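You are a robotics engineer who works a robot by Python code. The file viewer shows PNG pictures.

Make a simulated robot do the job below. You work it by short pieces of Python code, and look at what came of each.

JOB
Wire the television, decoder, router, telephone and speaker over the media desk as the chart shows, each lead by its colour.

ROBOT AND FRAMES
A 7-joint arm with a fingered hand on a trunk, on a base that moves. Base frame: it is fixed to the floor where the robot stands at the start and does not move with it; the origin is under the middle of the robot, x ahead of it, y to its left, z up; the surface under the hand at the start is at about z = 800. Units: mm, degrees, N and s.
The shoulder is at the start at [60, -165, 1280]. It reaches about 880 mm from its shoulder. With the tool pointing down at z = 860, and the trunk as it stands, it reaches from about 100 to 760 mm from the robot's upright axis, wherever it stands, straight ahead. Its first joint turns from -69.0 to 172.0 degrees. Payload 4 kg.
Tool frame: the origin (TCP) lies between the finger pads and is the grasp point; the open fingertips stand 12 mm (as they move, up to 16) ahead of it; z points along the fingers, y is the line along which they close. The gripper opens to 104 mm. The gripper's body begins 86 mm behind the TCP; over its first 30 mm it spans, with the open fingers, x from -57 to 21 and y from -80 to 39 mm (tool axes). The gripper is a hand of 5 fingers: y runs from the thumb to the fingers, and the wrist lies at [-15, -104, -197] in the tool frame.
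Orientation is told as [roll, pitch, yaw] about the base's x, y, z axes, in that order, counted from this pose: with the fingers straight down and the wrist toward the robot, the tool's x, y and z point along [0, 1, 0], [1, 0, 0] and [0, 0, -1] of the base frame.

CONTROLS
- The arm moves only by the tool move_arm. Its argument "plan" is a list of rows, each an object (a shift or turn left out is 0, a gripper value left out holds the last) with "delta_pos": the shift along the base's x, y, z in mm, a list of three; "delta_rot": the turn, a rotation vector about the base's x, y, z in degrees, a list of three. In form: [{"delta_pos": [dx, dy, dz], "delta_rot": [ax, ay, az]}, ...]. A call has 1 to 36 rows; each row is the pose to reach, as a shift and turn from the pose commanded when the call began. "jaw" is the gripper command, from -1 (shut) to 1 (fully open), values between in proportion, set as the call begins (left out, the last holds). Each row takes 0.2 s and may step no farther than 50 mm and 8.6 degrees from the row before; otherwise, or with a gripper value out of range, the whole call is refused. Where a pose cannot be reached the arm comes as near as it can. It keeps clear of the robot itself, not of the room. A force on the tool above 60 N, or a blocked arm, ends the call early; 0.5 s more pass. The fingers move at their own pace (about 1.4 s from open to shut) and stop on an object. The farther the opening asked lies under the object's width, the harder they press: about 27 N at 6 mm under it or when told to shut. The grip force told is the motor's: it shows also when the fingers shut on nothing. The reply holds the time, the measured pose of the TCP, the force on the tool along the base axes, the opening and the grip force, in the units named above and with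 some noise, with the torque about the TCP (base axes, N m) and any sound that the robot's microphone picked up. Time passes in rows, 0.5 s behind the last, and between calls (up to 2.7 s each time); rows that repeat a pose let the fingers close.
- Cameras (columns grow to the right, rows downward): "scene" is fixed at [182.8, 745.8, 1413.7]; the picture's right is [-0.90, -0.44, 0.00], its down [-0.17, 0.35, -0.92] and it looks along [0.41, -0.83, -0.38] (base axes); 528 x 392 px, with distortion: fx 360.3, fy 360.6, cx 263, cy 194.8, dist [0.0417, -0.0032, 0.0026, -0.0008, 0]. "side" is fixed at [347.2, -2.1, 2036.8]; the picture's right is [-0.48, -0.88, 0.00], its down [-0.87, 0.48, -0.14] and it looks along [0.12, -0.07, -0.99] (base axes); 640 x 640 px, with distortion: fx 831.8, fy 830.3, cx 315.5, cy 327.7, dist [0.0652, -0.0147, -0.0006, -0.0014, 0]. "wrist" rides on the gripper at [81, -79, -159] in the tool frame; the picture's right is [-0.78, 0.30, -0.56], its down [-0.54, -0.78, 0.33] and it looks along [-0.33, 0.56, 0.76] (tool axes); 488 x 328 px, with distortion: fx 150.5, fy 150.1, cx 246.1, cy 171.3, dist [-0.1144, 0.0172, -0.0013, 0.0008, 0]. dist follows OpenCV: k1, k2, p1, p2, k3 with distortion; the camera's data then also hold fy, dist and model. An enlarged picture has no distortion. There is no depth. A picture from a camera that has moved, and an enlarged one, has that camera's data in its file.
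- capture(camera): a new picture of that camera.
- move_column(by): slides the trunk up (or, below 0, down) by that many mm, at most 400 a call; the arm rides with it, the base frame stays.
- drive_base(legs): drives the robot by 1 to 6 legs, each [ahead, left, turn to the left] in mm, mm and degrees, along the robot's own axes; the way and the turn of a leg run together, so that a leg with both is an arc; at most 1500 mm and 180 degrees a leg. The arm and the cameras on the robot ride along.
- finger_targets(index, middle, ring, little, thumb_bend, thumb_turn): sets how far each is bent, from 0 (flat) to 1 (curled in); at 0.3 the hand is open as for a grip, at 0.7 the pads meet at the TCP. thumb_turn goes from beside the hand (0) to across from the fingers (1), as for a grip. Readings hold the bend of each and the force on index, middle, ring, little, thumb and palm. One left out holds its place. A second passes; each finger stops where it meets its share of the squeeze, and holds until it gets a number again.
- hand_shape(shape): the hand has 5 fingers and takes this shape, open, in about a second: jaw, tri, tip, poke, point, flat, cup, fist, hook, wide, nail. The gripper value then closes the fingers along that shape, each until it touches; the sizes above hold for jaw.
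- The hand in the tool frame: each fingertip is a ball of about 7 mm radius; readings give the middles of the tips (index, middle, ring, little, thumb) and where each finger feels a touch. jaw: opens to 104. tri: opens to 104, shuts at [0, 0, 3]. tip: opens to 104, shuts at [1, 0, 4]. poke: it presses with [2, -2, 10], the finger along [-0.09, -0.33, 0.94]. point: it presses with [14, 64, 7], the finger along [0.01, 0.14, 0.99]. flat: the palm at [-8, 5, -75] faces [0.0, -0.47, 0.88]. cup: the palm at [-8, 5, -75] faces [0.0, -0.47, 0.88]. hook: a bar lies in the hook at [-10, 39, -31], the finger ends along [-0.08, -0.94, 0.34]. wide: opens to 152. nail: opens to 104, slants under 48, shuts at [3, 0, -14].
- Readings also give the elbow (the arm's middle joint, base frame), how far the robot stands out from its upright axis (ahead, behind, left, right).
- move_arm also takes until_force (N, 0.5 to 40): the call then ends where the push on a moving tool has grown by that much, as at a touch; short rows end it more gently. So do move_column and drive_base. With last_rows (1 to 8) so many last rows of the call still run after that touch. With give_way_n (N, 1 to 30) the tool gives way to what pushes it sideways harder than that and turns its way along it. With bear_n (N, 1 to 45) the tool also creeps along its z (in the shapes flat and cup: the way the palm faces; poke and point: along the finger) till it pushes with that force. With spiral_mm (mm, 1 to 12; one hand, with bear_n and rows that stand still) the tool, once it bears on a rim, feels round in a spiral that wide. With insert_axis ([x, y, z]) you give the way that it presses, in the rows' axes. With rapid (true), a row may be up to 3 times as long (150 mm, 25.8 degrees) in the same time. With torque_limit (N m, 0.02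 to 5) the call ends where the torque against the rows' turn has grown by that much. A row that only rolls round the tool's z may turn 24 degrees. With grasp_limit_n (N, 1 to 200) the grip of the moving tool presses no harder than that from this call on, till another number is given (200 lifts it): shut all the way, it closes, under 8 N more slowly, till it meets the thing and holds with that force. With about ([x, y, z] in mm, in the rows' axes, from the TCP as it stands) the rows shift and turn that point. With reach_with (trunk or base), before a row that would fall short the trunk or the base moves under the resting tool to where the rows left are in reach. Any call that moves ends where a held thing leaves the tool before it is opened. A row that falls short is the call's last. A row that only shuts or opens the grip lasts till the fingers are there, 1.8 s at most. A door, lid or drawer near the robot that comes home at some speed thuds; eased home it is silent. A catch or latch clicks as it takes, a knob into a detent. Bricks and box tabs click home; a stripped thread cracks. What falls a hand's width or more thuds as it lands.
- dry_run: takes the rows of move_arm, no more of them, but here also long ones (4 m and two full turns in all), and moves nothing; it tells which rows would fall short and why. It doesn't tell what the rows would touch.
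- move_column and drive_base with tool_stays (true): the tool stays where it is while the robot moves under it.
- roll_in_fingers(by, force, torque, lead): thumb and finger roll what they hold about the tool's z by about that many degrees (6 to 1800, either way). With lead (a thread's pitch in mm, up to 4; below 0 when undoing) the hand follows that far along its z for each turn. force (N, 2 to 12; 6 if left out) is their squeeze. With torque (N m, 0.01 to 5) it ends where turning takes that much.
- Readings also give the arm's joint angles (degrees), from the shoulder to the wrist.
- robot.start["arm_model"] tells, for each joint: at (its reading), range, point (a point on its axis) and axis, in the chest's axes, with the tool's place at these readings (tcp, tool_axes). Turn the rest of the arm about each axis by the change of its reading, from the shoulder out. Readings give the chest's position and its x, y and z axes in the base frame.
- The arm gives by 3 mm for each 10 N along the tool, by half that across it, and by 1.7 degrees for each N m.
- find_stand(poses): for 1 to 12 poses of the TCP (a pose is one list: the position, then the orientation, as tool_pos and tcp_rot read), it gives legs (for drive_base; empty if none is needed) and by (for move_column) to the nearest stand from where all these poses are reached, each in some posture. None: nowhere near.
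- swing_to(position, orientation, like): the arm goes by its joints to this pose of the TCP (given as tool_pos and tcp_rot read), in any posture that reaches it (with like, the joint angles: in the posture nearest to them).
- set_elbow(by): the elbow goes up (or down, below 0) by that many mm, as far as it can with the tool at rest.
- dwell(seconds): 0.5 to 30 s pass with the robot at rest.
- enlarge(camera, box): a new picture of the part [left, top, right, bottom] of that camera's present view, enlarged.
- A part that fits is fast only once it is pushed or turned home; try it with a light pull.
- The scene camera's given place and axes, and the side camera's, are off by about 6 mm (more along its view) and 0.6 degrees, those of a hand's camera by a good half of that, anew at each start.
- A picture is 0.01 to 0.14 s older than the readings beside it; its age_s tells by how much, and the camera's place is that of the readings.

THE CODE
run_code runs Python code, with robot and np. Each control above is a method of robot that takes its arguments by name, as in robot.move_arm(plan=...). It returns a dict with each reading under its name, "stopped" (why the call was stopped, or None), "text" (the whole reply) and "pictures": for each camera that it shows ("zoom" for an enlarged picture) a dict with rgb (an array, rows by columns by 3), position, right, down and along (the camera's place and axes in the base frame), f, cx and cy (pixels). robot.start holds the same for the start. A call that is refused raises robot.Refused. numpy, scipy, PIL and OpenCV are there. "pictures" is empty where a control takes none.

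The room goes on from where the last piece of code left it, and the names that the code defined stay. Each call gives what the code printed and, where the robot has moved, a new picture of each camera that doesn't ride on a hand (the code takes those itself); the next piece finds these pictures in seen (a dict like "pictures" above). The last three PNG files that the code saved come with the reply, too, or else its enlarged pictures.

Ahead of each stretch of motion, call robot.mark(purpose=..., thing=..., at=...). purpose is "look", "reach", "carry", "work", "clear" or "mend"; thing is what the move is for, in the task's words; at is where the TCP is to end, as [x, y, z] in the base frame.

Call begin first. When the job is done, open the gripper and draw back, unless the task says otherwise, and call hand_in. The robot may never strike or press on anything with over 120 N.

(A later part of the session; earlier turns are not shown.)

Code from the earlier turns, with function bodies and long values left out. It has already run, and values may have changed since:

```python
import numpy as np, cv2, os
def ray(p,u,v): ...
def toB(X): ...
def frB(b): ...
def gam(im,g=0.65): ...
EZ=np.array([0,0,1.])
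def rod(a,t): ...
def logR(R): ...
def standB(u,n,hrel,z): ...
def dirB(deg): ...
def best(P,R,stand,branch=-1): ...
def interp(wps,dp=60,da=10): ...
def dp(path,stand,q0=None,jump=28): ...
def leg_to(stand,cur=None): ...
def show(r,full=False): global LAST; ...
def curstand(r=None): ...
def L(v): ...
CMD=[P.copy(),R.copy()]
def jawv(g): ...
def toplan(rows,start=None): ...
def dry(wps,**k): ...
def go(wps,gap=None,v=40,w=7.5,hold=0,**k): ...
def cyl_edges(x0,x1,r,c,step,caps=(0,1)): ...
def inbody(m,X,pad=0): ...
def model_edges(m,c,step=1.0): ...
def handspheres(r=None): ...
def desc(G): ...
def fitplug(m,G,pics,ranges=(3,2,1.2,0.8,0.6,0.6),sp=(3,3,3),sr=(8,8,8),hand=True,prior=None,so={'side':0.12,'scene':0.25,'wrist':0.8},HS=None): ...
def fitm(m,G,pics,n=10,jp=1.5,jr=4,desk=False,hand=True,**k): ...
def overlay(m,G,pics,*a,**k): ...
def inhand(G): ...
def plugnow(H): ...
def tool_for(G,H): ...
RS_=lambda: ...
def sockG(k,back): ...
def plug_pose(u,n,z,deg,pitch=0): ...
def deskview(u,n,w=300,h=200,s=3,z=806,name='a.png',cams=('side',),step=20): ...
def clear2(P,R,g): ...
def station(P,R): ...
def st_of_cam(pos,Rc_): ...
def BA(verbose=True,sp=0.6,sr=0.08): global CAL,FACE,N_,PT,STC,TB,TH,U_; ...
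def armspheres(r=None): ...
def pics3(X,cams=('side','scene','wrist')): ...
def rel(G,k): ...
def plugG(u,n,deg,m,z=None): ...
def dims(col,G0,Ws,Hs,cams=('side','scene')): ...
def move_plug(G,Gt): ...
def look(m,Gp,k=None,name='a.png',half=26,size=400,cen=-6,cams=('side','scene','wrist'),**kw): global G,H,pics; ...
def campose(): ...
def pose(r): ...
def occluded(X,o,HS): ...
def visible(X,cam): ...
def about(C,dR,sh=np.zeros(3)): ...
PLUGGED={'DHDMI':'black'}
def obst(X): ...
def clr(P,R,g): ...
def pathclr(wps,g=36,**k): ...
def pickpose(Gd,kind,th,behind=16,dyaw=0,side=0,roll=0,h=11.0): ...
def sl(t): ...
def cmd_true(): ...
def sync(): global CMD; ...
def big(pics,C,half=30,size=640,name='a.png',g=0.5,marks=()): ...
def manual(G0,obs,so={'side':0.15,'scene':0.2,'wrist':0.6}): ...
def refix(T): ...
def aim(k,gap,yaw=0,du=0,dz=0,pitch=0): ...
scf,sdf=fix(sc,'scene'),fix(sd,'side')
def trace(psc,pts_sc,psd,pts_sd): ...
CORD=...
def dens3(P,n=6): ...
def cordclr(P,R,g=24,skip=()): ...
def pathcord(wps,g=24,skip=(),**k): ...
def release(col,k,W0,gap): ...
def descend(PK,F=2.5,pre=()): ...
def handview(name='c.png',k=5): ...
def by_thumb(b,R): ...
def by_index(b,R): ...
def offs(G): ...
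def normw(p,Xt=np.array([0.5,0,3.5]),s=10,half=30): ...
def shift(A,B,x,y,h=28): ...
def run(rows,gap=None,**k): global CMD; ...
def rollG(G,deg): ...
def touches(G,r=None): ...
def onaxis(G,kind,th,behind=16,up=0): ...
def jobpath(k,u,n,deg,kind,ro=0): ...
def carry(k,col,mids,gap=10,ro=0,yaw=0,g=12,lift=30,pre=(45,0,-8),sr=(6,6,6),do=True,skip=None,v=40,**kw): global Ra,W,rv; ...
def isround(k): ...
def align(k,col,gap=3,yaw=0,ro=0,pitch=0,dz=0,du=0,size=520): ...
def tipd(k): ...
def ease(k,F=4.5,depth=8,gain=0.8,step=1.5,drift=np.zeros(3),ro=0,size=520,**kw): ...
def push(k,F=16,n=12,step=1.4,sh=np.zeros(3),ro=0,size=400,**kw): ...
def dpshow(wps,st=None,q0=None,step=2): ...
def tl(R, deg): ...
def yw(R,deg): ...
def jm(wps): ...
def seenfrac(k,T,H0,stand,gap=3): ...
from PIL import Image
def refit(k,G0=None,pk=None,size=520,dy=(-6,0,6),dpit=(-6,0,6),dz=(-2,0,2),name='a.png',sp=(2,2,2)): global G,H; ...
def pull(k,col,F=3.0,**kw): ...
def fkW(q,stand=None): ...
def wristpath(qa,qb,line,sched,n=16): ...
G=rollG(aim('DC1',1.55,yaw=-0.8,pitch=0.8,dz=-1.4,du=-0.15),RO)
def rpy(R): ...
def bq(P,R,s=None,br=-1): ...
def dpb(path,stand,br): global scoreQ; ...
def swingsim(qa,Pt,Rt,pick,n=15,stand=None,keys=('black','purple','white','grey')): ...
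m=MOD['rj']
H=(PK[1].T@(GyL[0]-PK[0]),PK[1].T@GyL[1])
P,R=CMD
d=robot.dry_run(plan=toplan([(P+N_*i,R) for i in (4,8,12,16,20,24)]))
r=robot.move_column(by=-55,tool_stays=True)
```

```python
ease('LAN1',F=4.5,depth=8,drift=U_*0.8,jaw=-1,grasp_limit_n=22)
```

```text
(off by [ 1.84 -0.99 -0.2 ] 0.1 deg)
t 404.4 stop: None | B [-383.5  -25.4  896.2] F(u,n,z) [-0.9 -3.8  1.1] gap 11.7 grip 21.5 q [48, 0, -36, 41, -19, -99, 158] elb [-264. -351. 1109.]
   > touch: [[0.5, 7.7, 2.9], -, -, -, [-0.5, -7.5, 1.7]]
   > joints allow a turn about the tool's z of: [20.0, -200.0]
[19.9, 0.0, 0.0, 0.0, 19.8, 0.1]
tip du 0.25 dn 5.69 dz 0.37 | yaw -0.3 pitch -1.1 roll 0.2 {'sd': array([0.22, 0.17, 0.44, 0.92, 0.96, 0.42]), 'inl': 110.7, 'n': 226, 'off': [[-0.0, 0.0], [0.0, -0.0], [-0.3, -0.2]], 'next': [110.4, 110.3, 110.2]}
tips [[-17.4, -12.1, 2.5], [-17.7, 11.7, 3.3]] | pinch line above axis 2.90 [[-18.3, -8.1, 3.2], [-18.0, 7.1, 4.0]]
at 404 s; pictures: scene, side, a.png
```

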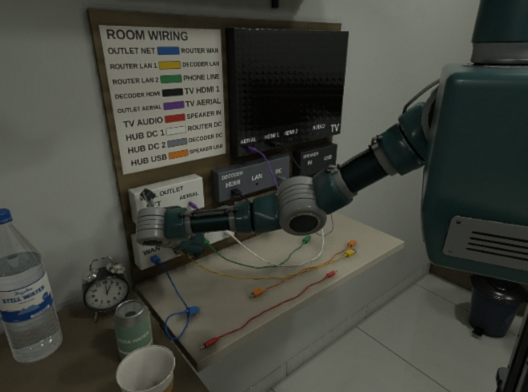

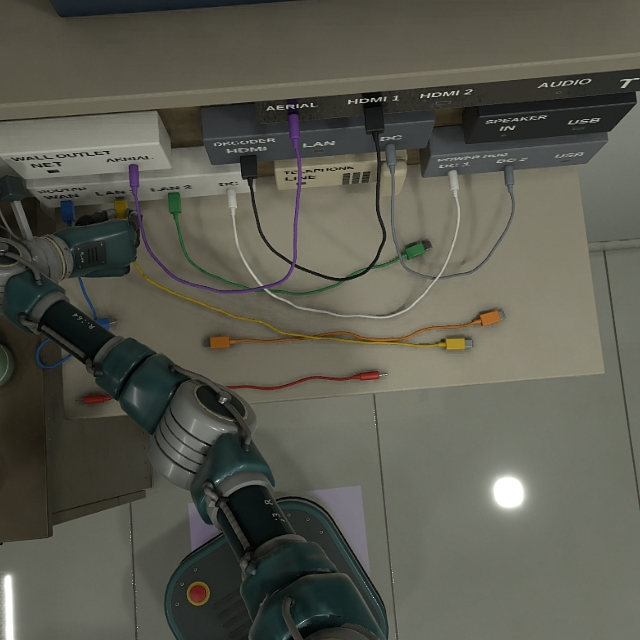

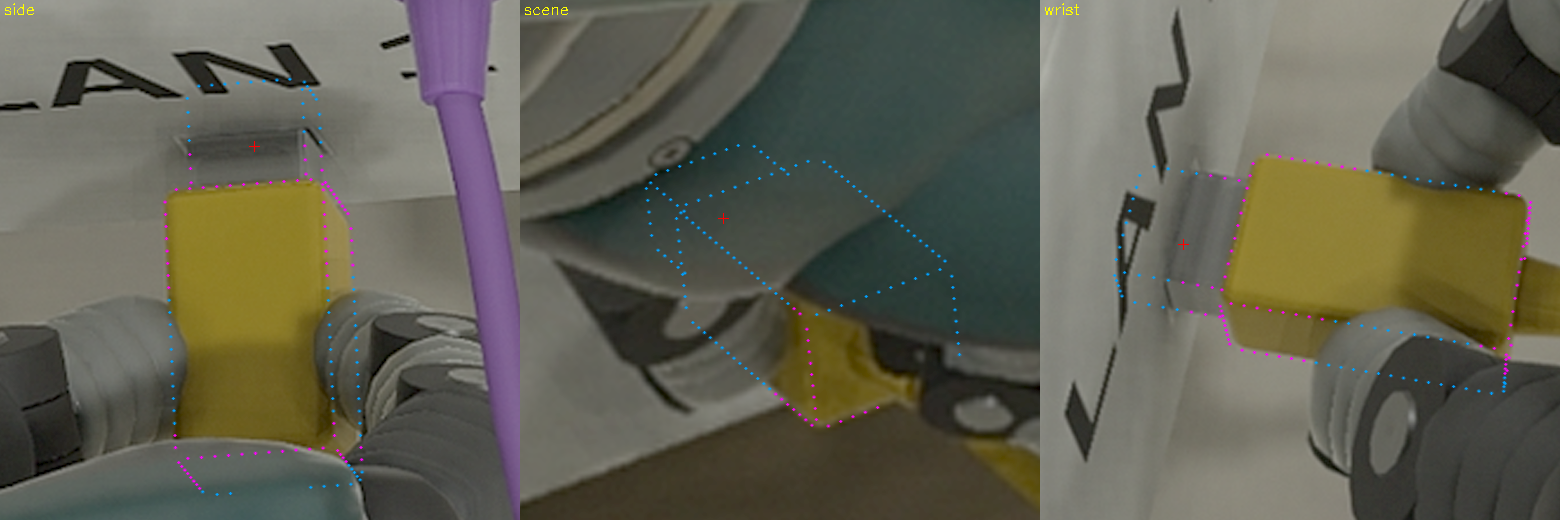

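```python
ok=push('LAN1',F=14,n=12,step=1.4,sh=-U_*0.3,grasp_limit_n=26)
if ok:
    r=pull('LAN1','yellow')
    look(m,aim('LAN1',-m['l']+0.2),'LAN1','b.png',sr=(3,3,3),sp=(2.5,0.8,0.8),size=450)
```

```text
(resynced, off by 10.5 mm 0.4 deg)
t 407.3 stop: stopped in row 12: the force on the tool changed by as much as was asked; the commanded pose now lies on the row's line, as far along as the tool got | B [-385.4  -18.   896. ] F(u,n,z) [ 0.8 -6.1  0.2] gap 11.5 grip 26.3 q [50, -1, -35, 36, -19, -97, 159] elb [-274. -347. 1119.]
   > touch: [[0.4, 9.8, 4.8], -, -, -, [-1.7, -8.2, 2.0]]
   > joints allow a turn about the tool's z of: [20.0, -200.0]
   > heard: snap
   > stopped in row 12: the force on the tool changed by as much as was asked; the commanded pose now lies on the row's line, as far along as the tool got
[25.3, 0.1, 0.0, 0.0, 24.1, 0.1]
tip du -0.37 dn 11.28 dz -0.71 | yaw 1.0 pitch -1.9 roll 0.5 {'sd': array([0.3 , 0.19, 0.44, 1.01, 1.08, 0.7 ]), 'inl': 82.2, 'n': 180, 'off': [[-0.0, -0.0], [0.0, 0.0], [-0.0, -0.0]], 'next': [79.7, 79.6, 79.6]}
tips [[-17.0, -11.6, 3.0], [-16.6, 12.6, 3.5]] | pinch line above axis 3.27 [[-16.0, -8.4, 2.1], [-16.8, 9.9, 3.4]]
   (off by [ 0.6   4.46 -1.3 ] 0.2 deg)
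t 408.6 stop: None | B [-385.   -19.2  895.1] F(u,n,z) [ 0.6  3.8 -2. ] gap 12.3 grip 24.4 q [49, -1, -35, 38, -20, -98, 159] elb [-266. -349. 1113.]
   > touch: [[0.9, 9.7, 4.3], -, -, -, [-0.2, -7.7, 1.4]]
   > joints allow a turn about the tool's z of: [20.0, -200.0]
tip du -0.18 dn 11.94 dz 0.00 | yaw 0.7 pitch -0.6 roll -0.1 {'sd': array([0.33, 0.19, 0.4 , 1.01, 0.98, 0.56]), 'inl': 79.2, 'n': 151, 'off': [[-0.0, -0.0], [0.0, -0.1], [-0.1, 0.4]], 'next': [79.0, 78.7, 78.6]}
at 409 s; pictures: scene, side, a.png, b.png
```

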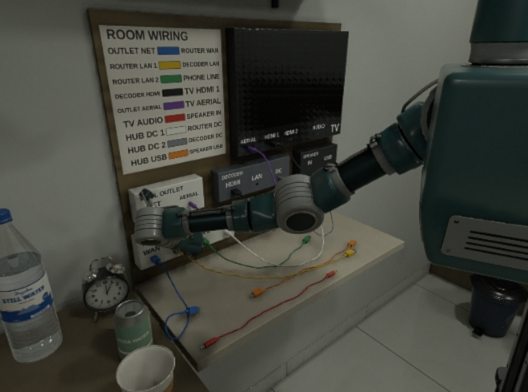

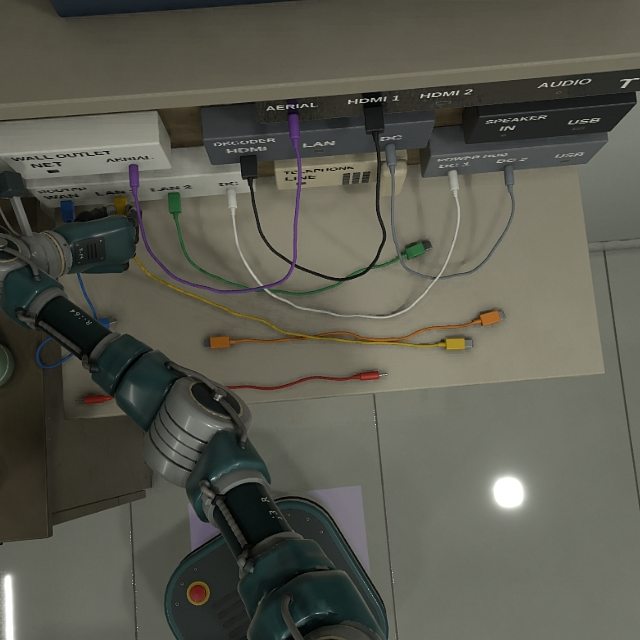

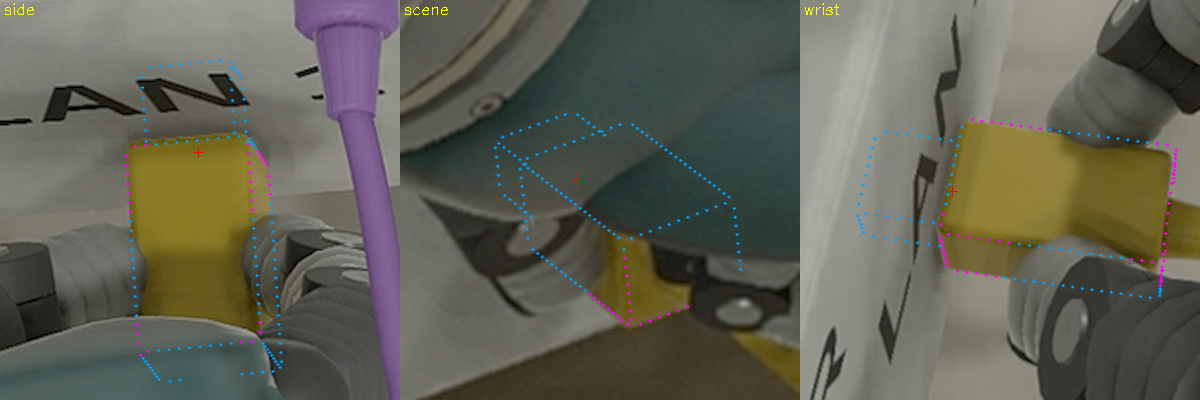

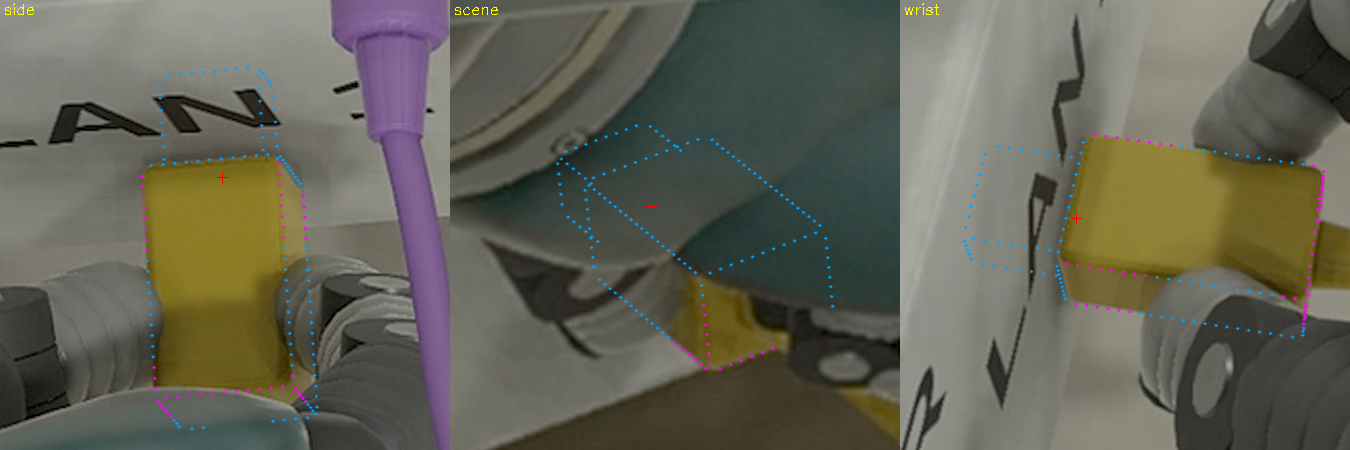

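```python
PLUGGED['LAN1']='yellow'
P,R=CMD
W0=[(P+EZ*8-N_*10,R),(P+EZ*14-N_*50,yw(R,3)),(P+EZ*14-N_*110+U_*4,yw(R,14))]
print(pathclr(W0,g=26,v=14)); print(pathcord(W0,g=26,v=14)); dry(W0,v=14)
r=release('yellow','LAN1',W0,26)
deskview(-420,-150,260,240,3,name='a.png',cams=('side','scene'),step=20)
```

```text
[0.6, 0.7, 2.4, 12.2, 24.0, 36.0, 48.2, 60.5, 69.2, 72.9]
{'black': [161, 161, 160, 160, 161, 161, 162, 164, 165, 165], 'purple': [21, 16, 14, 13, 14, 19, 22, 26, 29, 31], 'blue': [38, 41, 45, 50, 55, 61, 68, 75, 80, 82], 'grey': [336, 335, 334, 333, 333, 332, 332, 332, 332, 332], 'white': [118, 119, 120, 123, 125, 127, 128, 130, 132, 132], 'green': [41, 43, 47, 50, 53, 55, 58, 60, 64, 65]}
10 rows: every row is in reach
   (off by [-0.15  2.77  0.4 ] 0.3 deg)
t 412.7 stop: None | B [-381.8 -130.9  910.8] F(u,n,z) [-0.   0.5  0.5] gap 24.5 grip 0.1 q [30, 10, -42, 83, -22, -112, 150] elb [-175. -400. 1036.]
   > joints allow a turn about the tool's z of: [60.0, -200.0]
at 413 s; pictures: scene, side, a.png
```

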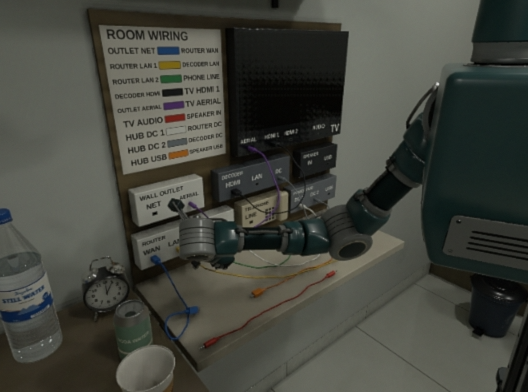

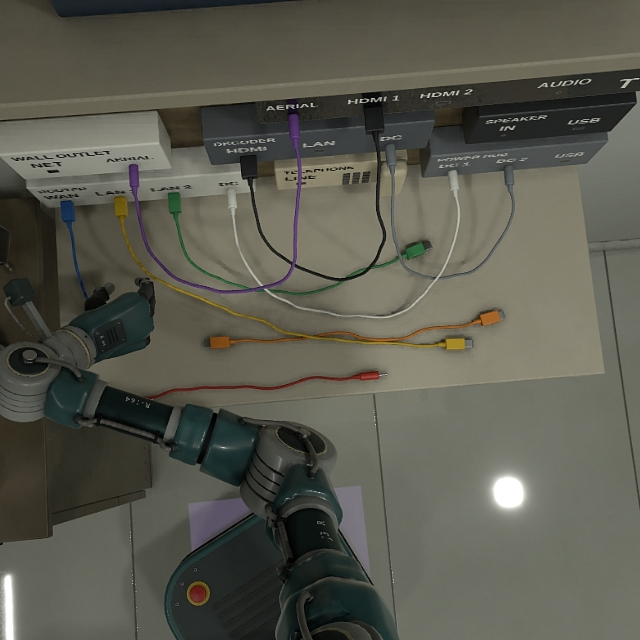

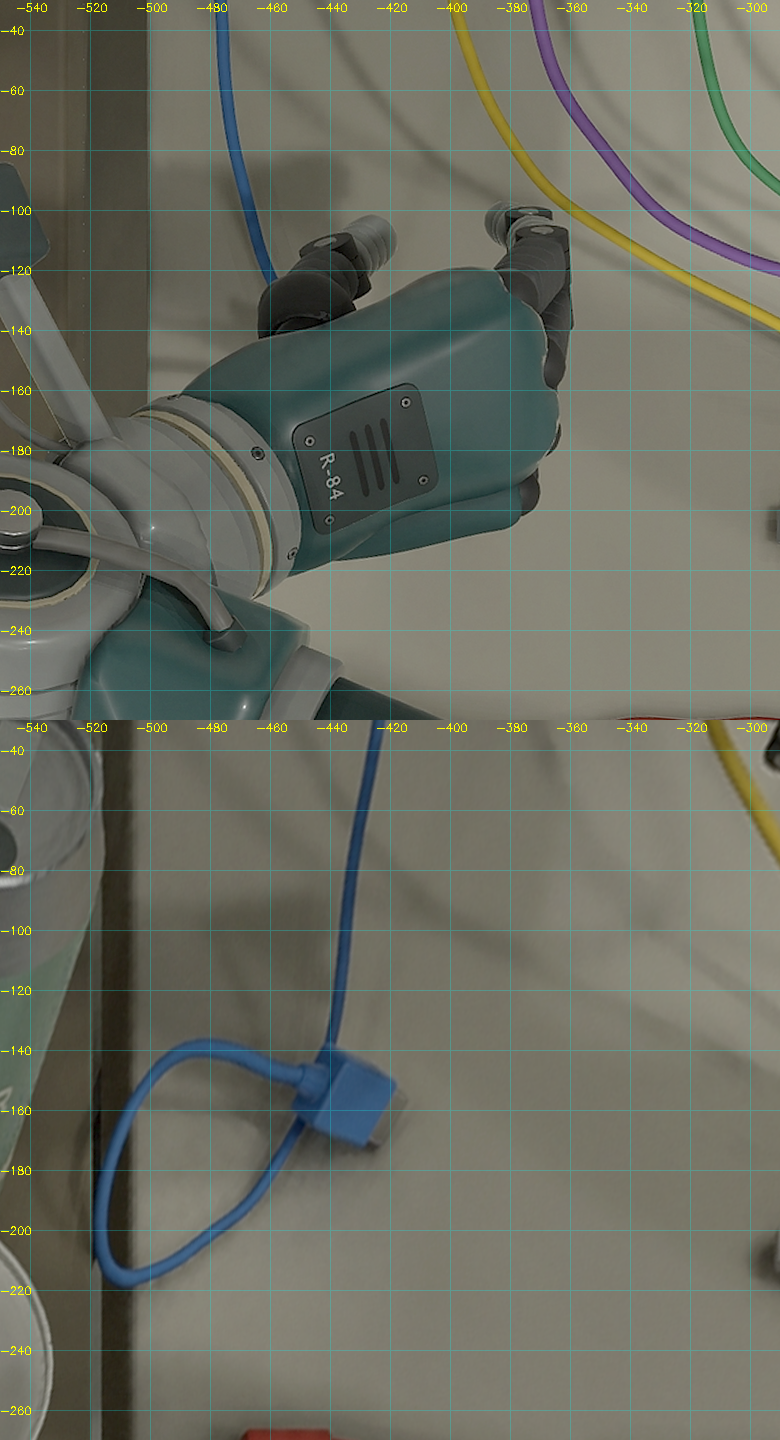

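```python
Xb=frB([-440,-166,813]); pics=pics3(Xb,('scene','wrist'))
def Gpose(u,n,z,deg,pit,ro):
    f0=dirB(deg); R=np.array([f0,np.cross(EZ,f0),EZ]).T; R=rod(R[:,1],-np.radians(pit))@R; R=rod(R[:,0],np.radians(ro))@R
    return frB([u,n,z])+R[:,0]*14,R
res=[]
for pit in (-35,-20):
  for ro in (-40,-20,0,20,40):
    for z in (812,817):
        Gp=Gpose(-440,-167,z,-83,pit,ro)
        try:
            G1,info=fitm(m,Gp,pics,n=3,jp=2,sr=(15,12,12),sp=(4,4,4),so={'side':0.15,'scene':0.2,'wrist':0.5}); res.append((info['inl'],info['n'],G1))
        except Exception as e: pass
res.sort(key=lambda t:-t[0])
for a,b,G1 in res[:6]: print(desc(G1),a,b)
Gb=res[0][2]; overlay(m,Gb,pics,'a.png',half=36,size=600,cen=-10)
```

```text
centre [-442.2 -168.8  818.2] front [-430.4 -165.5  811.4] dir -74.7 pitch -29.1 roll 52.0 174.6 356
centre [-442.2 -168.6  817.8] front [-430.3 -165.4  811.2] dir -74.7 pitch -28.2 roll 52.4 172.9 357
centre [-442.1 -168.7  818.3] front [-430.4 -165.6  811.3] dir -75.0 pitch -29.8 roll 51.0 166.0 318
centre [-442.2 -168.8  817.1] front [-430.6 -165.8  809.7] dir -75.4 pitch -31.5 roll 49.2 150.2 356
centre [-443.1 -168.3  818.3] front [-430.7 -164.8  812.9] dir -74.0 pitch -22.9 roll -11.3 118.4 362
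centre [-440.4 -167.9  817. ] front [-428.3 -164.7  810.9] dir -75.3 pitch -26.0 roll -11.0 106.9 361
at 413 s; pictures: a.png
```

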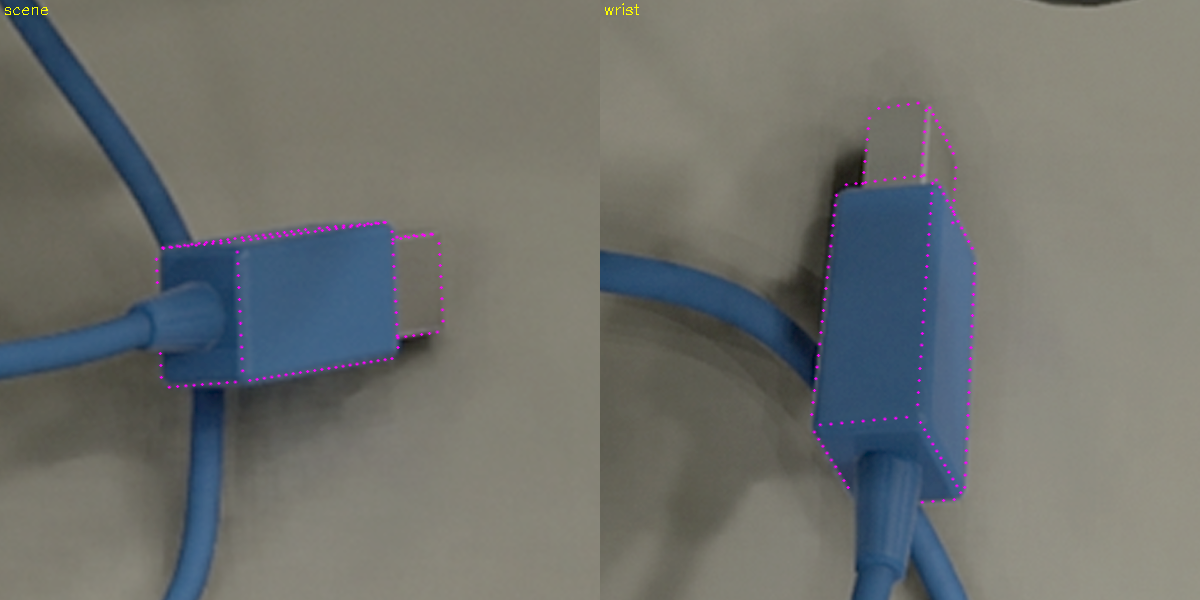

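```python
CORD['yellow']=np.array([[-384,-40,889],[-378,-85,872],[-355,-125,852],[-300,-160,826],[-230,-188,808],[-170,-208,804],[-60,-222,802],[60,-236,803]])
CORD['blue']=np.array([[-459,-40,889],[-460,-90,860],[-450,-150,815],[-452,-170,804],[-475,-200,802],[-520,-220,812],[-535,-200,835],[-500,-175,845],[-465,-174,830]])
def gsp(G,kind,th,ro,behind=17):
    Gr=rollG(G,ro); return onaxis(Gr,kind,th,behind)
s=curstand()
for kind,ro,ths in (('B',-90,(38,46,52)),('A',0,(45,52)),('A',-10,(52,))):
  for th in ths:
    PK=gsp(Gb,kind,th,ro); H0=(PK[1].T@(Gb[0]-PK[0]),PK[1].T@Gb[1]); T1=tool_for(aim('NET',60),H0); T2=tool_for(aim('NET',-12),H0)
    print(kind,ro,th,'pick',clr(*PK,26),bq(*PK),bq(*PK,br=1),'| ins',clr(*T2,13),bq(*T1),bq(*T2),bq(*T2,br=1))
    for du,dh,z in ((-100,0,1376),(-100,15,1376),(-150,0,1400)):
        s2=standB(-250+du,-707,27.4+dh,z); print('     ',du,dh,z,bq(*PK,s2),bq(*T2,s2),bq(*PK,s2,1),bq(*T2,s2,1))
```

```text
B -90 38 pick (7.8, 14, 10.2) (40, [58, 17, -88, 65, 41, -75, 48]) (38, [69, 15, -108, 65, -124, 67, -125]) | ins (5.8, 2, 99.0) (23, [85, 0, -124, 59, 62, -92, -47]) (22, [70, -1, -91, 37, 28, -92, -69]) (22, [74, -1, -102, 37, -141, 90, 115])
      -100 0 1376 (50, [56, 29, -96, 73, 40, -65, 52]) (29, [76, 14, -117, 59, 46, -86, -52]) (33, [66, 27, -114, 73, -131, 59, -120]) (29, [76, 14, -117, 59, -134, 86, 128])
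      -100 15 1376 (51, [52, 47, -94, 83, 40, -64, 60]) (27, [78, 35, -118, 73, 47, -88, -44]) (31, [66, 45, -116, 83, -133, 56, -111]) (27, [78, 35, -118, 73, -133, 88, 136])
      -150 0 1400 (53, [50, 35, -92, 75, 36, -62, 50]) (31, [74, 22, -116, 65, 41, -84, -50]) (30, [64, 32, -116, 75, -134, 54, -119]) (27, [76, 21, -120, 65, -136, 83, 132])
B -90 46 pick (23.1, 14, 10.9) (44, [59, 21, -89, 67, 47, -69, 50]) (41, [69, 20, -106, 67, -122, 62, -124]) | ins (5.7, 9, 99.0) (19, [82, -4, -123, 47, 65, -95, -48]) (-99, None) (-99, None)
      -100 0 1376 (55, [54, 33, -92, 74, 44, -60, 51]) (28, [76, 9, -119, 47, 54, -86, -52]) (36, [65, 31, -111, 74, -128, 53, -121]) (28, [76, 9, -119, 47, -126, 86, 128])
      -100 15 1376 (57, [48, 51, -88, 83, 43, -58, 59]) (25, [79, 31, -122, 64, 56, -88, -43]) (33, [64, 49, -113, 83, -131, 50, -112]) (25, [79, 31, -122, 64, -124, 88, 137])
      -150 0 1400 (58, [48, 38, -88, 75, 40, -57, 48]) (28, [73, 17, -115, 55, 46, -87, -50]) (33, [62, 36, -113, 75, -131, 48, -121]) (28, [73, 17, -115, 55, -134, 87, 130])
B -90 52 pick (36.2, 14, 11.4) (46, [60, 23, -90, 69, 52, -64, 51]) (43, [67, 23, -102, 69, -121, 59, -124]) | ins (5.3, 9, 99.0) (16, [78, -7, -115, 36, 59, -99, -51]) (-99, None) (-99, None)
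      -100 0 1376 (58, [51, 35, -87, 74, 47, -57, 49]) (27, [74, 4, -118, 36, 57, -87, -54]) (38, [63, 34, -107, 74, -126, 49, -123]) (27, [74, 4, -118, 36, -123, 87, 126])
      -100 15 1376 (61, [44, 53, -82, 83, 46, -54, 57]) (25, [78, 28, -121, 57, 60, -90, -43]) (35, [61, 52, -108, 83, -129, 46, -114]) (26, [78, 28, -121, 57, -120, 89, 137])
      -150 0 1400 (61, [45, 40, -83, 75, 44, -54, 45]) (29, [73, 13, -118, 47, 53, -86, -49]) (37, [60, 39, -109, 75, -127, 44, -124]) (29, [73, 13, -118, 47, -127, 86, 131])
A 0 45 pick (27.7, 9, -4.8) (40, [56, 17, -89, 71, 45, -73, -65]) (39, [65, 16, -105, 71, -125, 66, 122]) | ins (6.1, 2, 99.0) (15, [93, 4, -129, 71, 71, -98, -157]) (13, [46, -10, -19, 54, -49, -101, 143]) (20, [88, 4, -127, 54, -114, 93, 10])
      -100 0 1376 (51, [52, 29, -96, 78, 42, -63, -61]) (20, [32, -2, -13, 70, -51, -95, 138]) (33, [63, 27, -114, 78, -130, 56, 127]) (22, [83, 20, -123, 70, -126, 93, 17])
      -100 15 1376 (54, [48, 47, -93, 87, 41, -61, -53]) (16, [26, -7, 18, 82, -66, -84, 126]) (31, [63, 44, -116, 87, -133, 53, 137]) (20, [86, 40, -127, 82, -126, 94, 23])
      -150 0 1400 (55, [47, 35, -92, 79, 38, -60, -63]) (20, [28, 7, -18, 75, -41, -95, 141]) (31, [61, 32, -116, 79, -133, 51, 128]) (24, [81, 27, -123, 75, -132, 91, 18])
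A 0 52 pick (38.7, 9, -5.2) (44, [55, 21, -89, 77, 41, -69, -66]) (36, [67, 19, -110, 77, -128, 60, 124]) | ins (6.4, 2, 99.0) (9, [98, 2, -136, 69, 84, -91, -163]) (12, [49, -11, -14, 51, -48, -102, 138]) (21, [88, 5, -123, 51, -111, 94, 2])
      -100 0 1376 (55, [48, 33, -92, 82, 36, -60, -64]) (18, [35, -4, -9, 68, -49, -97, 131]) (28, [66, 29, -119, 82, -135, 50, 131]) (24, [85, 20, -123, 68, -120, 91, 9])
      -100 15 1376 (53, [46, 50, -93, 91, 35, -56, -53]) (21, [28, -1, 13, 81, -57, -94, 123]) (24, [65, 45, -122, 91, -140, 48, 142]) (22, [86, 42, -123, 81, -122, 93, 15])
      -150 0 1400 (59, [42, 38, -87, 83, 32, -56, -67]) (22, [29, -1, -5, 74, -49, -93, 128]) (24, [63, 34, -122, 83, -140, 45, 133]) (24, [83, 27, -123, 74, -125, 89, 11])
A -10 52 pick (42.1, 9, -1.4) (44, [57, 21, -89, 73, 54, -69, -78]) (43, [64, 20, -102, 73, -119, 63, 106]) | ins (6.4, 2, 99.0) (5, [40, -18, -14, 61, -65, -109, 130]) (11, [54, -12, -20, 39, -49, -104, 139]) (17, [85, -3, -129, 39, -110, 98, -6])
      -100 0 1376 (55, [51, 33, -92, 79, 50, -60, -79]) (17, [37, -6, -9, 61, -59, -97, 130]) (40, [60, 32, -106, 79, -124, 54, 107]) (18, [83, 14, -125, 61, -120, 97, 4])
      -100 15 1376 (56, [45, 50, -87, 88, 49, -57, -71]) (21, [29, -2, 12, 74, -67, -94, 122]) (37, [57, 49, -106, 88, -127, 50, 116]) (21, [29, -2, 12, 74, 113, 94, -58])
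      -150 0 1400 (58, [45, 38, -87, 80, 47, -57, -82]) (20, [31, -1, -8, 67, -56, -95, 129]) (37, [57, 37, -108, 80, -127, 49, 106]) (20, [31, -1, -8, 67, 124, 95, -51])
at 413 s; pictures: none, as the robot has not moved
```

```python
TH_B=41
PK=gsp(Gb,'B',TH_B,-90); H0=(PK[1].T@(Gb[0]-PK[0]),PK[1].T@Gb[1]); yp=Gb[1][:,1]
Ra=CMD[1]; rv=logR(PK[1]@Ra.T); print(np.degrees(rv),np.degrees(np.linalg.norm(rv)))
W=[(frB([-400,-165,905]),sl(0.45)),(frB([-425,-160,868]),sl(0.9)),(PK[0]+yp*24,PK[1])]
print(toB(PK[0]),pathclr(W+[PK],g=26)); print(pathcord(W+[PK],g=26))
T1=tool_for(aim('NET',60),H0); T2=tool_for(aim('NET',-12),H0); T3=tool_for(aim('NET',-20),H0)
dpshow([tuple(CMD)]+W+[PK,(PK[0]+EZ*50,PK[1]),T1,T2],step=2)
print(clr(*T2,13),cordclr(*T2,13),seenfrac('NET',tool_for(aim('NET',3),H0),H0,curstand()))
path=interp([tuple(CMD)]+W+[PK,(PK[0]+EZ*50,PK[1]),T1,T3],80,15)[1:]
d=robot.dry_run(plan=toplan(path)); print(len(path),d['text'])
for nm,x in (('wrist',[-15,-104,-197.]),('cam',[81,-79,-159.])): print(nm,toB(PK[0]+PK[1]@np.array(x)).round(),toB(T2[0]+T2[1]@np.array(x)).round())
```

```text
[-21.19  62.77 112.31] 130.3959919310648
[-445.97 -168.52  823.18] [71.2, 73.4, 75.7, 78.2, 81.0, 82.7, 83.9, 85.2, 84.4, 81.7, 78.9, 76.6, 73.8, 71.2, 67.6, 61.4, 51.1, 35.0, 21.0, 13.1]
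{'black': [165, 167, 168, 169, 169, 168, 167, 167, 169, 171, 175, 180, 187, 195, 206, 217, 230, 240, 249, 255], 'purple': [29, 29, 30, 32, 33, 34, 36, 36, 34, 33, 33, 35, 39, 47, 58, 67, 81, 92, 101, 109], 'blue': [73, 74, 75, 76, 77, 79, 78, 77, 75, 72, 65, 58, 51, 44, 37, 29, 17, 2, -6, -6], 'grey': [333, 334, 334, 332, 330, 329, 330, 331, 334, 338, 343, 350, 359, 368, 379, 390, 398, 409, 418, 423], 'white': [133, 136, 140, 143, 146, 150, 153, 156, 158, 158, 159, 160, 163, 168, 173, 179, 188, 197, 205, 210], 'green': [66, 69, 73, 76, 80, 84, 88, 92, 95, 98, 98, 98, 99, 99, 101, 105, 110, 119, 125, 130], 'yellow': [36, 36, 37, 39, 40, 42, 45, 47, 48, 47, 47, 48, 50, 53, 52, 52, 51, 52, 58, 64]}
margin 7.5
[-382. -131.  911.] [  24.    2.  -30.   82.  -36. -107.  140.] 8 best 16
[-389. -145.  908.] [  24.    9.  -36.   89.  -27. -106.  122.] 9 best 9
[-396. -158.  906.] [  26.   15.  -42.   94.  -15. -104.  105.] 11 best 21
[-405. -164.  898.] [  32.   20.  -48.   93.   -2. -100.   89.] 15 best 31
[-415. -162.  883.] [ 39.  23. -56.  88.  12. -93.  71.] 22 best 38
[-425. -160.  868.] [ 47.  23. -64.  79.  25. -86.  52.] 29 best 43
[-439. -156.  842.] [ 52.  19. -72.  68.  34. -79.  40.] 36 best 43
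[-446. -169.  873.] [ 49.  18. -64.  73.  29. -87.  38.] 28 best 43
[-445. -153.  901.] [ 61.  14. -79.  63.  42. -90.  22.] 25 best 36
[-444. -138.  930.] [ 70.   7. -92.  54.  52. -91.   4.] 24 best 29
[-443. -122.  958.] [  76.    1. -106.   48.   60.  -92.  -14.] 23 best 24
[-443. -107.  986.] [  81.   -2. -120.   48.   67.  -91.  -31.] 21 best 21
[-442.  -91. 1015.] [  88.   -5. -134.   55.   74.  -88.  -45.] 13 best 21
[-442.  -19. 1015.] [  82.  -10. -139.   29.   78.  -80.  -61.] 8 best 19
(6.0, 2, 99.0) {'black': (236, 2), 'purple': (88, 2), 'blue': (81, 3), 'grey': (413, 2), 'white': (227, 2), 'green': (159, 1), 'yellow': (107, 1)} [[14, 5, 2], [-19, -17, -9]]
21 would fall short: row 15, 16, 17, 18, 19, 20, 21 (row 15: the arm would meet the robot's body; short by 8.0 mm and 143.0 degrees; another posture of the arm reaches the last pose; with reach_with the robot looks for a place from which the rows are in reach)
fingertips at the last pose, as now bent (base frame): [[798.0, 128.0, 993.0], [784.0, 178.0, 1018.0], [796.0, 193.0, 1021.0], [803.0, 203.0, 1022.0], [798.0, 129.0, 1035.0]]
wrist [-474. -211. 1041.] [-582. -158. 1119.]
cam [-544. -250.  971.] [-485. -192. 1094.]
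at 413 s; pictures: scene, side
```

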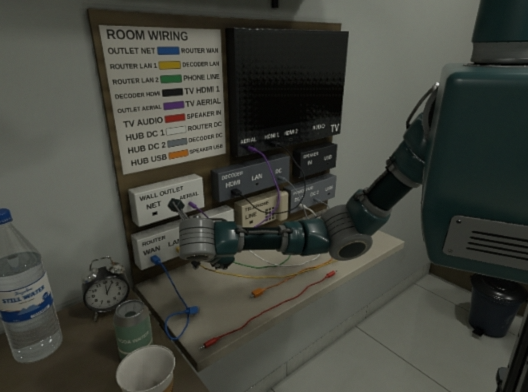

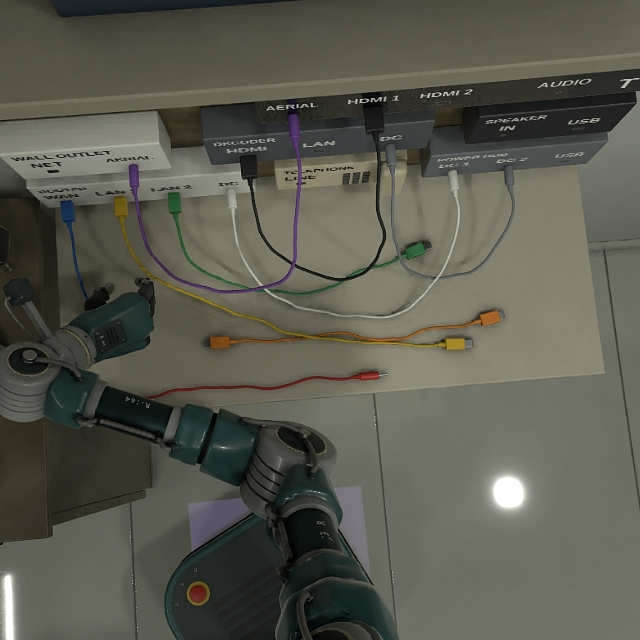

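```python
Tm=[PK,(PK[0]+EZ*50,PK[1]),T1,T3]
for du,dn,dh,z in ((0,0,15,1321),(-40,0,15,1321),(-60,0,15,1321),(-60,0,8,1321),(-80,0,10,1321),(-60,0,15,1376),(-60,0,22,1321)):
    s2=standB(-250+du,-707+dn,27.4+dh,z); v,Q=dp(interp(Tm,80,12),s2); o=[]
    for k,u,n,deg,kind in (('LINE',34,-93,-72,'B'),('DLAN',85,-237,-90,'B')):
        p=jobpath(k,u,n,deg,kind); o.append([round(best(P,R,s2)[0]) for P,R in p[1:]])
    print(du,dn,dh,z,round(v),None if Q is None else (Q[:,1].min().round(),Q[-1].round()),o)
p=robot.enlarge(camera='side',box=[0,380,320,640])['pictures']['zoom']; Image.fromarray(gam(p['rgb'])).save('a.png')
def hitz(pc,x,y,z):
    o,d=ray(pc,x,y); return toB(o+d*(z-o[2])/d[2])
print([hitz(sdf,x,y,z).round() for x,y,z in ((150,490,0),(50,525,0),(48,537,800),(165,620,280),(170,590,280),(200,540,280),(240,512,280))])
```

```text
0 0 15 1321 20 (np.float64(18.0), array([  84.,   18., -125.,   52.,   63.,  -88.,  -52.])) [[48, 45, 42, 57], [30, 28, 29, 44]]
-40 0 15 1321 19 (np.float64(24.0), array([  88.,   24., -128.,   63.,   63.,  -87.,  -47.])) [[52, 48, 46, 45], [35, 33, 33, 48]]
-60 0 15 1321 19 (np.float64(29.0), array([  87.,   29., -125.,   67.,   59.,  -89.,  -47.])) [[54, 47, 48, 42], [37, 21, 35, 47]]
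-60 0 8 1321 20 (np.float64(19.0), array([  85.,   19., -123.,   60.,   59.,  -88.,  -50.])) [[55, 50, 48, 62], [36, 34, 35, 50]]
-80 0 10 1321 19 (np.float64(24.0), array([  88.,   24., -127.,   67.,   60.,  -87.,  -47.])) [[57, 52, 50, 41], [39, 38, 38, 50]]
-60 0 15 1376 21 (np.float64(25.0), array([  80.,   25., -124.,   59.,   57.,  -85.,  -46.])) [[58, 54, 57, 41], [40, 37, 40, 49]]
-60 0 22 1321 17 (np.float64(39.0), array([  89.,   39., -127.,   73.,   59.,  -89.,  -44.])) [[53, 34, 49, 42], [39, 21, 37, 44]]
[array([-541., -438.,    0.]), array([-779., -498.,    0.]), array([-531., -465.,  800.]), array([-469., -687.,  280.]), array([-456., -630.,  280.]), array([-390., -538.,  280.]), array([-305., -490.,  280.])]
at 413 s; pictures: a.png
```

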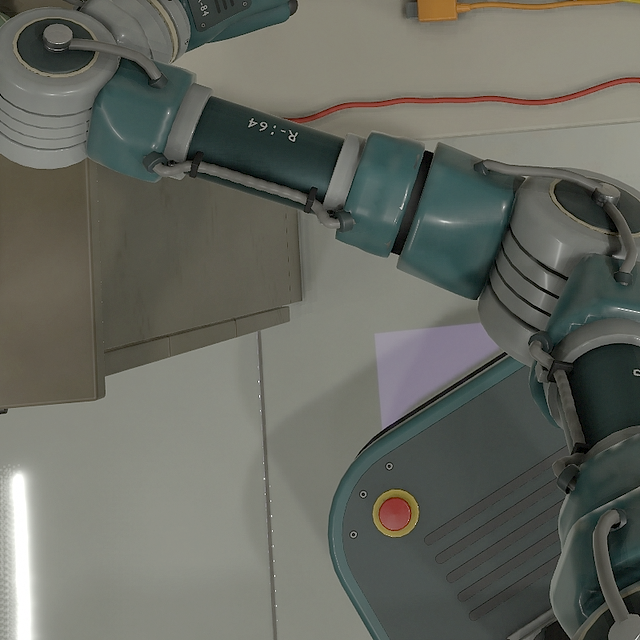

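```python
W=[(frB([-400,-165,905]),sl(0.45)),(frB([-422,-160,872]),sl(0.9)),(PK[0]+yp*30,PK[1])]
if dry(W):
    robot.mark(purpose='mend',thing='blue plug that came out of OUTLET NET',at=L(PK[0]))
    r=go(W)
    if not r['stopped']:
        st=standB(-290,-707,42.4,1321); leg=leg_to(st); print(leg)
        r=robot.drive_base(legs=[leg],tool_stays=True); show(r); sync(); print(curstand(),st)
        look(m,Gb,None,'a.png',sr=(4,4,4),sp=(2,2,2),cen=-10,size=480); print(offs(rollG(G,-90)))
```

```text
19 rows: every row is in reach
   (off by [ 0.58 -0.96 -0.94] 0.3 deg)
t 416.7 stop: None | B [-436.1 -153.5  845.9] F(u,n,z) [-0.7  1.1  1.2] gap 24.6 grip 0.1 q [48, 18, -64, 69, 28, -83, 36] elb [-169. -320. 1113.]
   > joints allow a turn about the tool's z of: [70.0, -80.0]
[23.094138447494007, 33.22046809810224, 15.001027101867129]
t 419.6 stop: None | B [-441.  -156.8  846.4] F(u,n,z) [ 0.3 -0.6  0.5] gap 24.6 grip 0.0 q [37, 43, -56, 87, 33, -83, 43] elb [-163. -282. 1122.]
(96.6, 273.2, 19.0, 1322.8) (np.float64(100.01968762369613), np.float64(272.83955905443054), np.float64(18.60102710186713), 1321)
centre [-441.1 -167.3  821. ] front [-429.  -163.7  814.8] dir -73.4 pitch -26.2 roll 56.7 {'sd': array([1.05, 0.31, 0.79, 1.18, 1.17, 0.61]), 'inl': 58.4, 'n': 346, 'off': [[-0.0, -0.0], [-0.0, 0.0]], 'next': [54.1, 45.9, 33.3]}
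tips [[-20.4, 21.1, 22.0], [-20.6, -20.6, 25.8]] | pinch line above axis 23.86
at 420 s; pictures: scene, side, a.png
```

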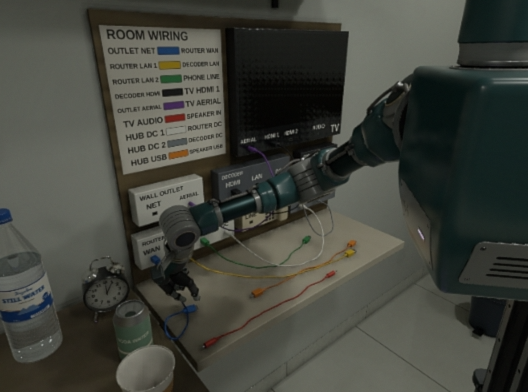

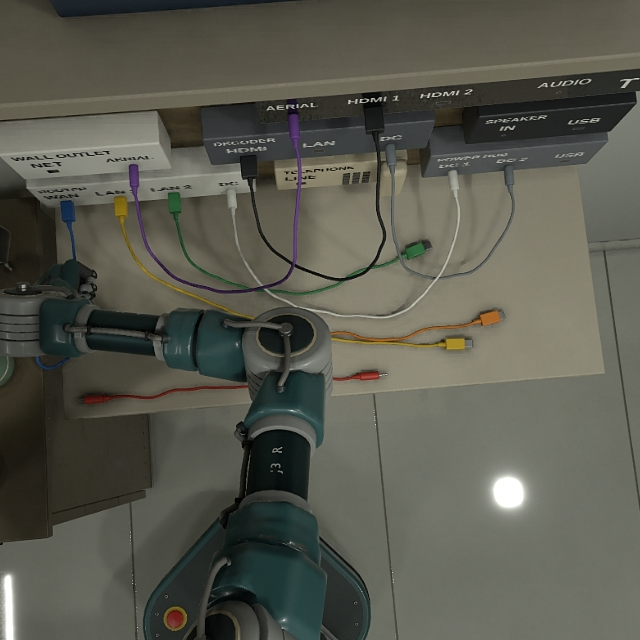

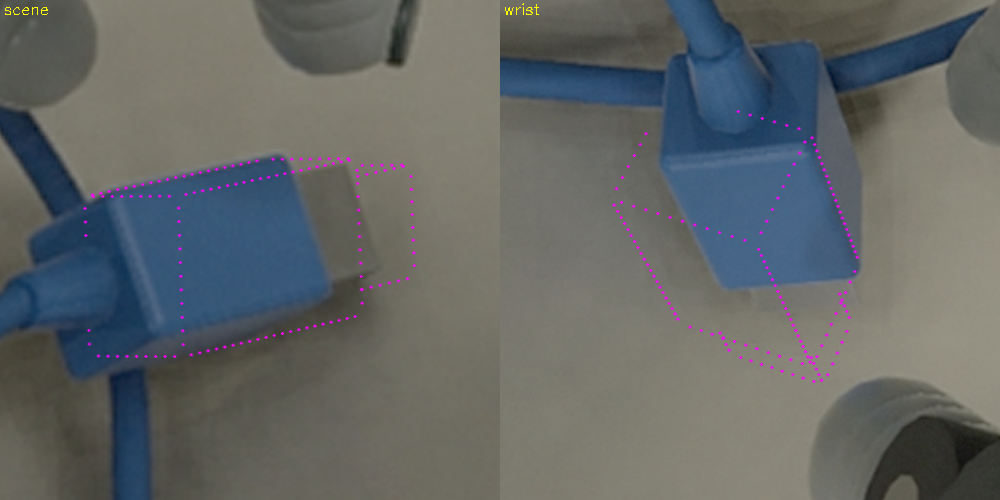

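```python
pics=pics3(frB([-445,-168,815]),('scene','wrist'))
res=[]
for pit in (-30,-20):
  for ro in (10,25,40,55):
    for u in (-448,-444):
        Gp=Gpose(u,-168,815,-75,pit,ro)
        try:
            G1,info=fitm(m,Gp,pics,n=3,jp=2,sr=(15,12,12),sp=(4,4,4),so={'side':0.15,'scene':0.2,'wrist':0.5}); res.append((info['inl'],info['n'],G1))
        except Exception as e: pass
res.sort(key=lambda t:-t[0])
for a,b,G1 in res[:6]: print(desc(G1),a,b)
Gb=res[0][2]; overlay(m,Gb,pics,'a.png',half=50,size=650,cen=-10)
print(np.round(np.array([U_,N_,EZ])@Gb[1],2))
```

```text
centre [-446.4 -166.   820.2] front [-434.2 -162.   814.5] dir -71.9 pitch -23.8 roll 34.9 60.9 350
centre [-446.1 -166.8  820.4] front [-434.4 -161.9  814.3] dir -67.0 pitch -25.7 roll 34.5 58.2 349
centre [-443.8 -164.8  816.6] front [-432.5 -159.9  810. ] dir -66.7 pitch -28.1 roll 28.3 37.1 345
centre [-445.1 -164.4  815.4] front [-433.7 -162.2  807.6] dir -79.1 pitch -33.7 roll 10.9 35.5 346
centre [-451.5 -168.3  818.5] front [-439.4 -163.7  813.1] dir -69.3 pitch -22.5 roll 55.2 33.2 349
centre [-445.1 -166.4  817.7] front [-433.1 -162.1  812. ] dir -70.1 pitch -24.1 roll 45.8 33.0 349
[[ 0.87 -0.    0.49]
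 [ 0.28  0.82 -0.5 ]
 [-0.4   0.57  0.71]]
at 420 s; pictures: a.png
```

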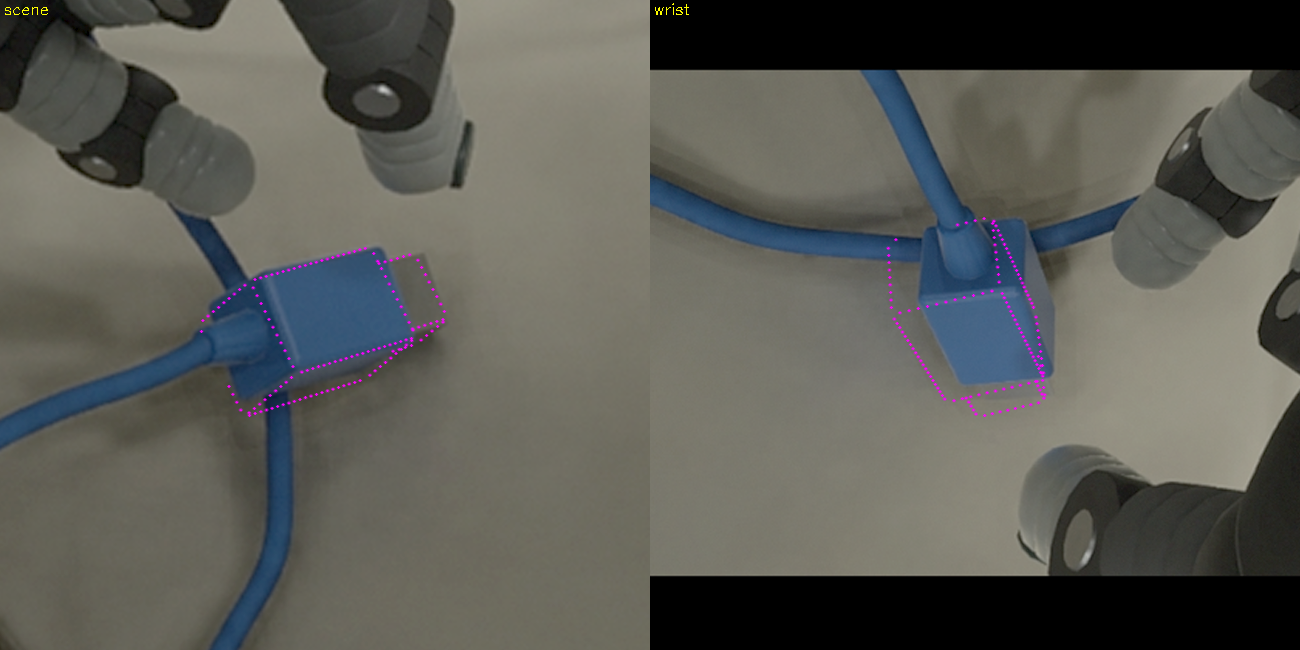

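```python
ims=[cv2.resize(gam(p['rgb']),None,fx=2,fy=2,interpolation=cv2.INTER_CUBIC) for p in pics]
Image.fromarray(ims[0]).save('a.png'); Image.fromarray(ims[1]).save('b.png'); print([p['rgb'].shape for p in pics])
```

```text
[(393, 528, 3), (327, 488, 3)]
at 420 s; pictures: a.png, b.png
```

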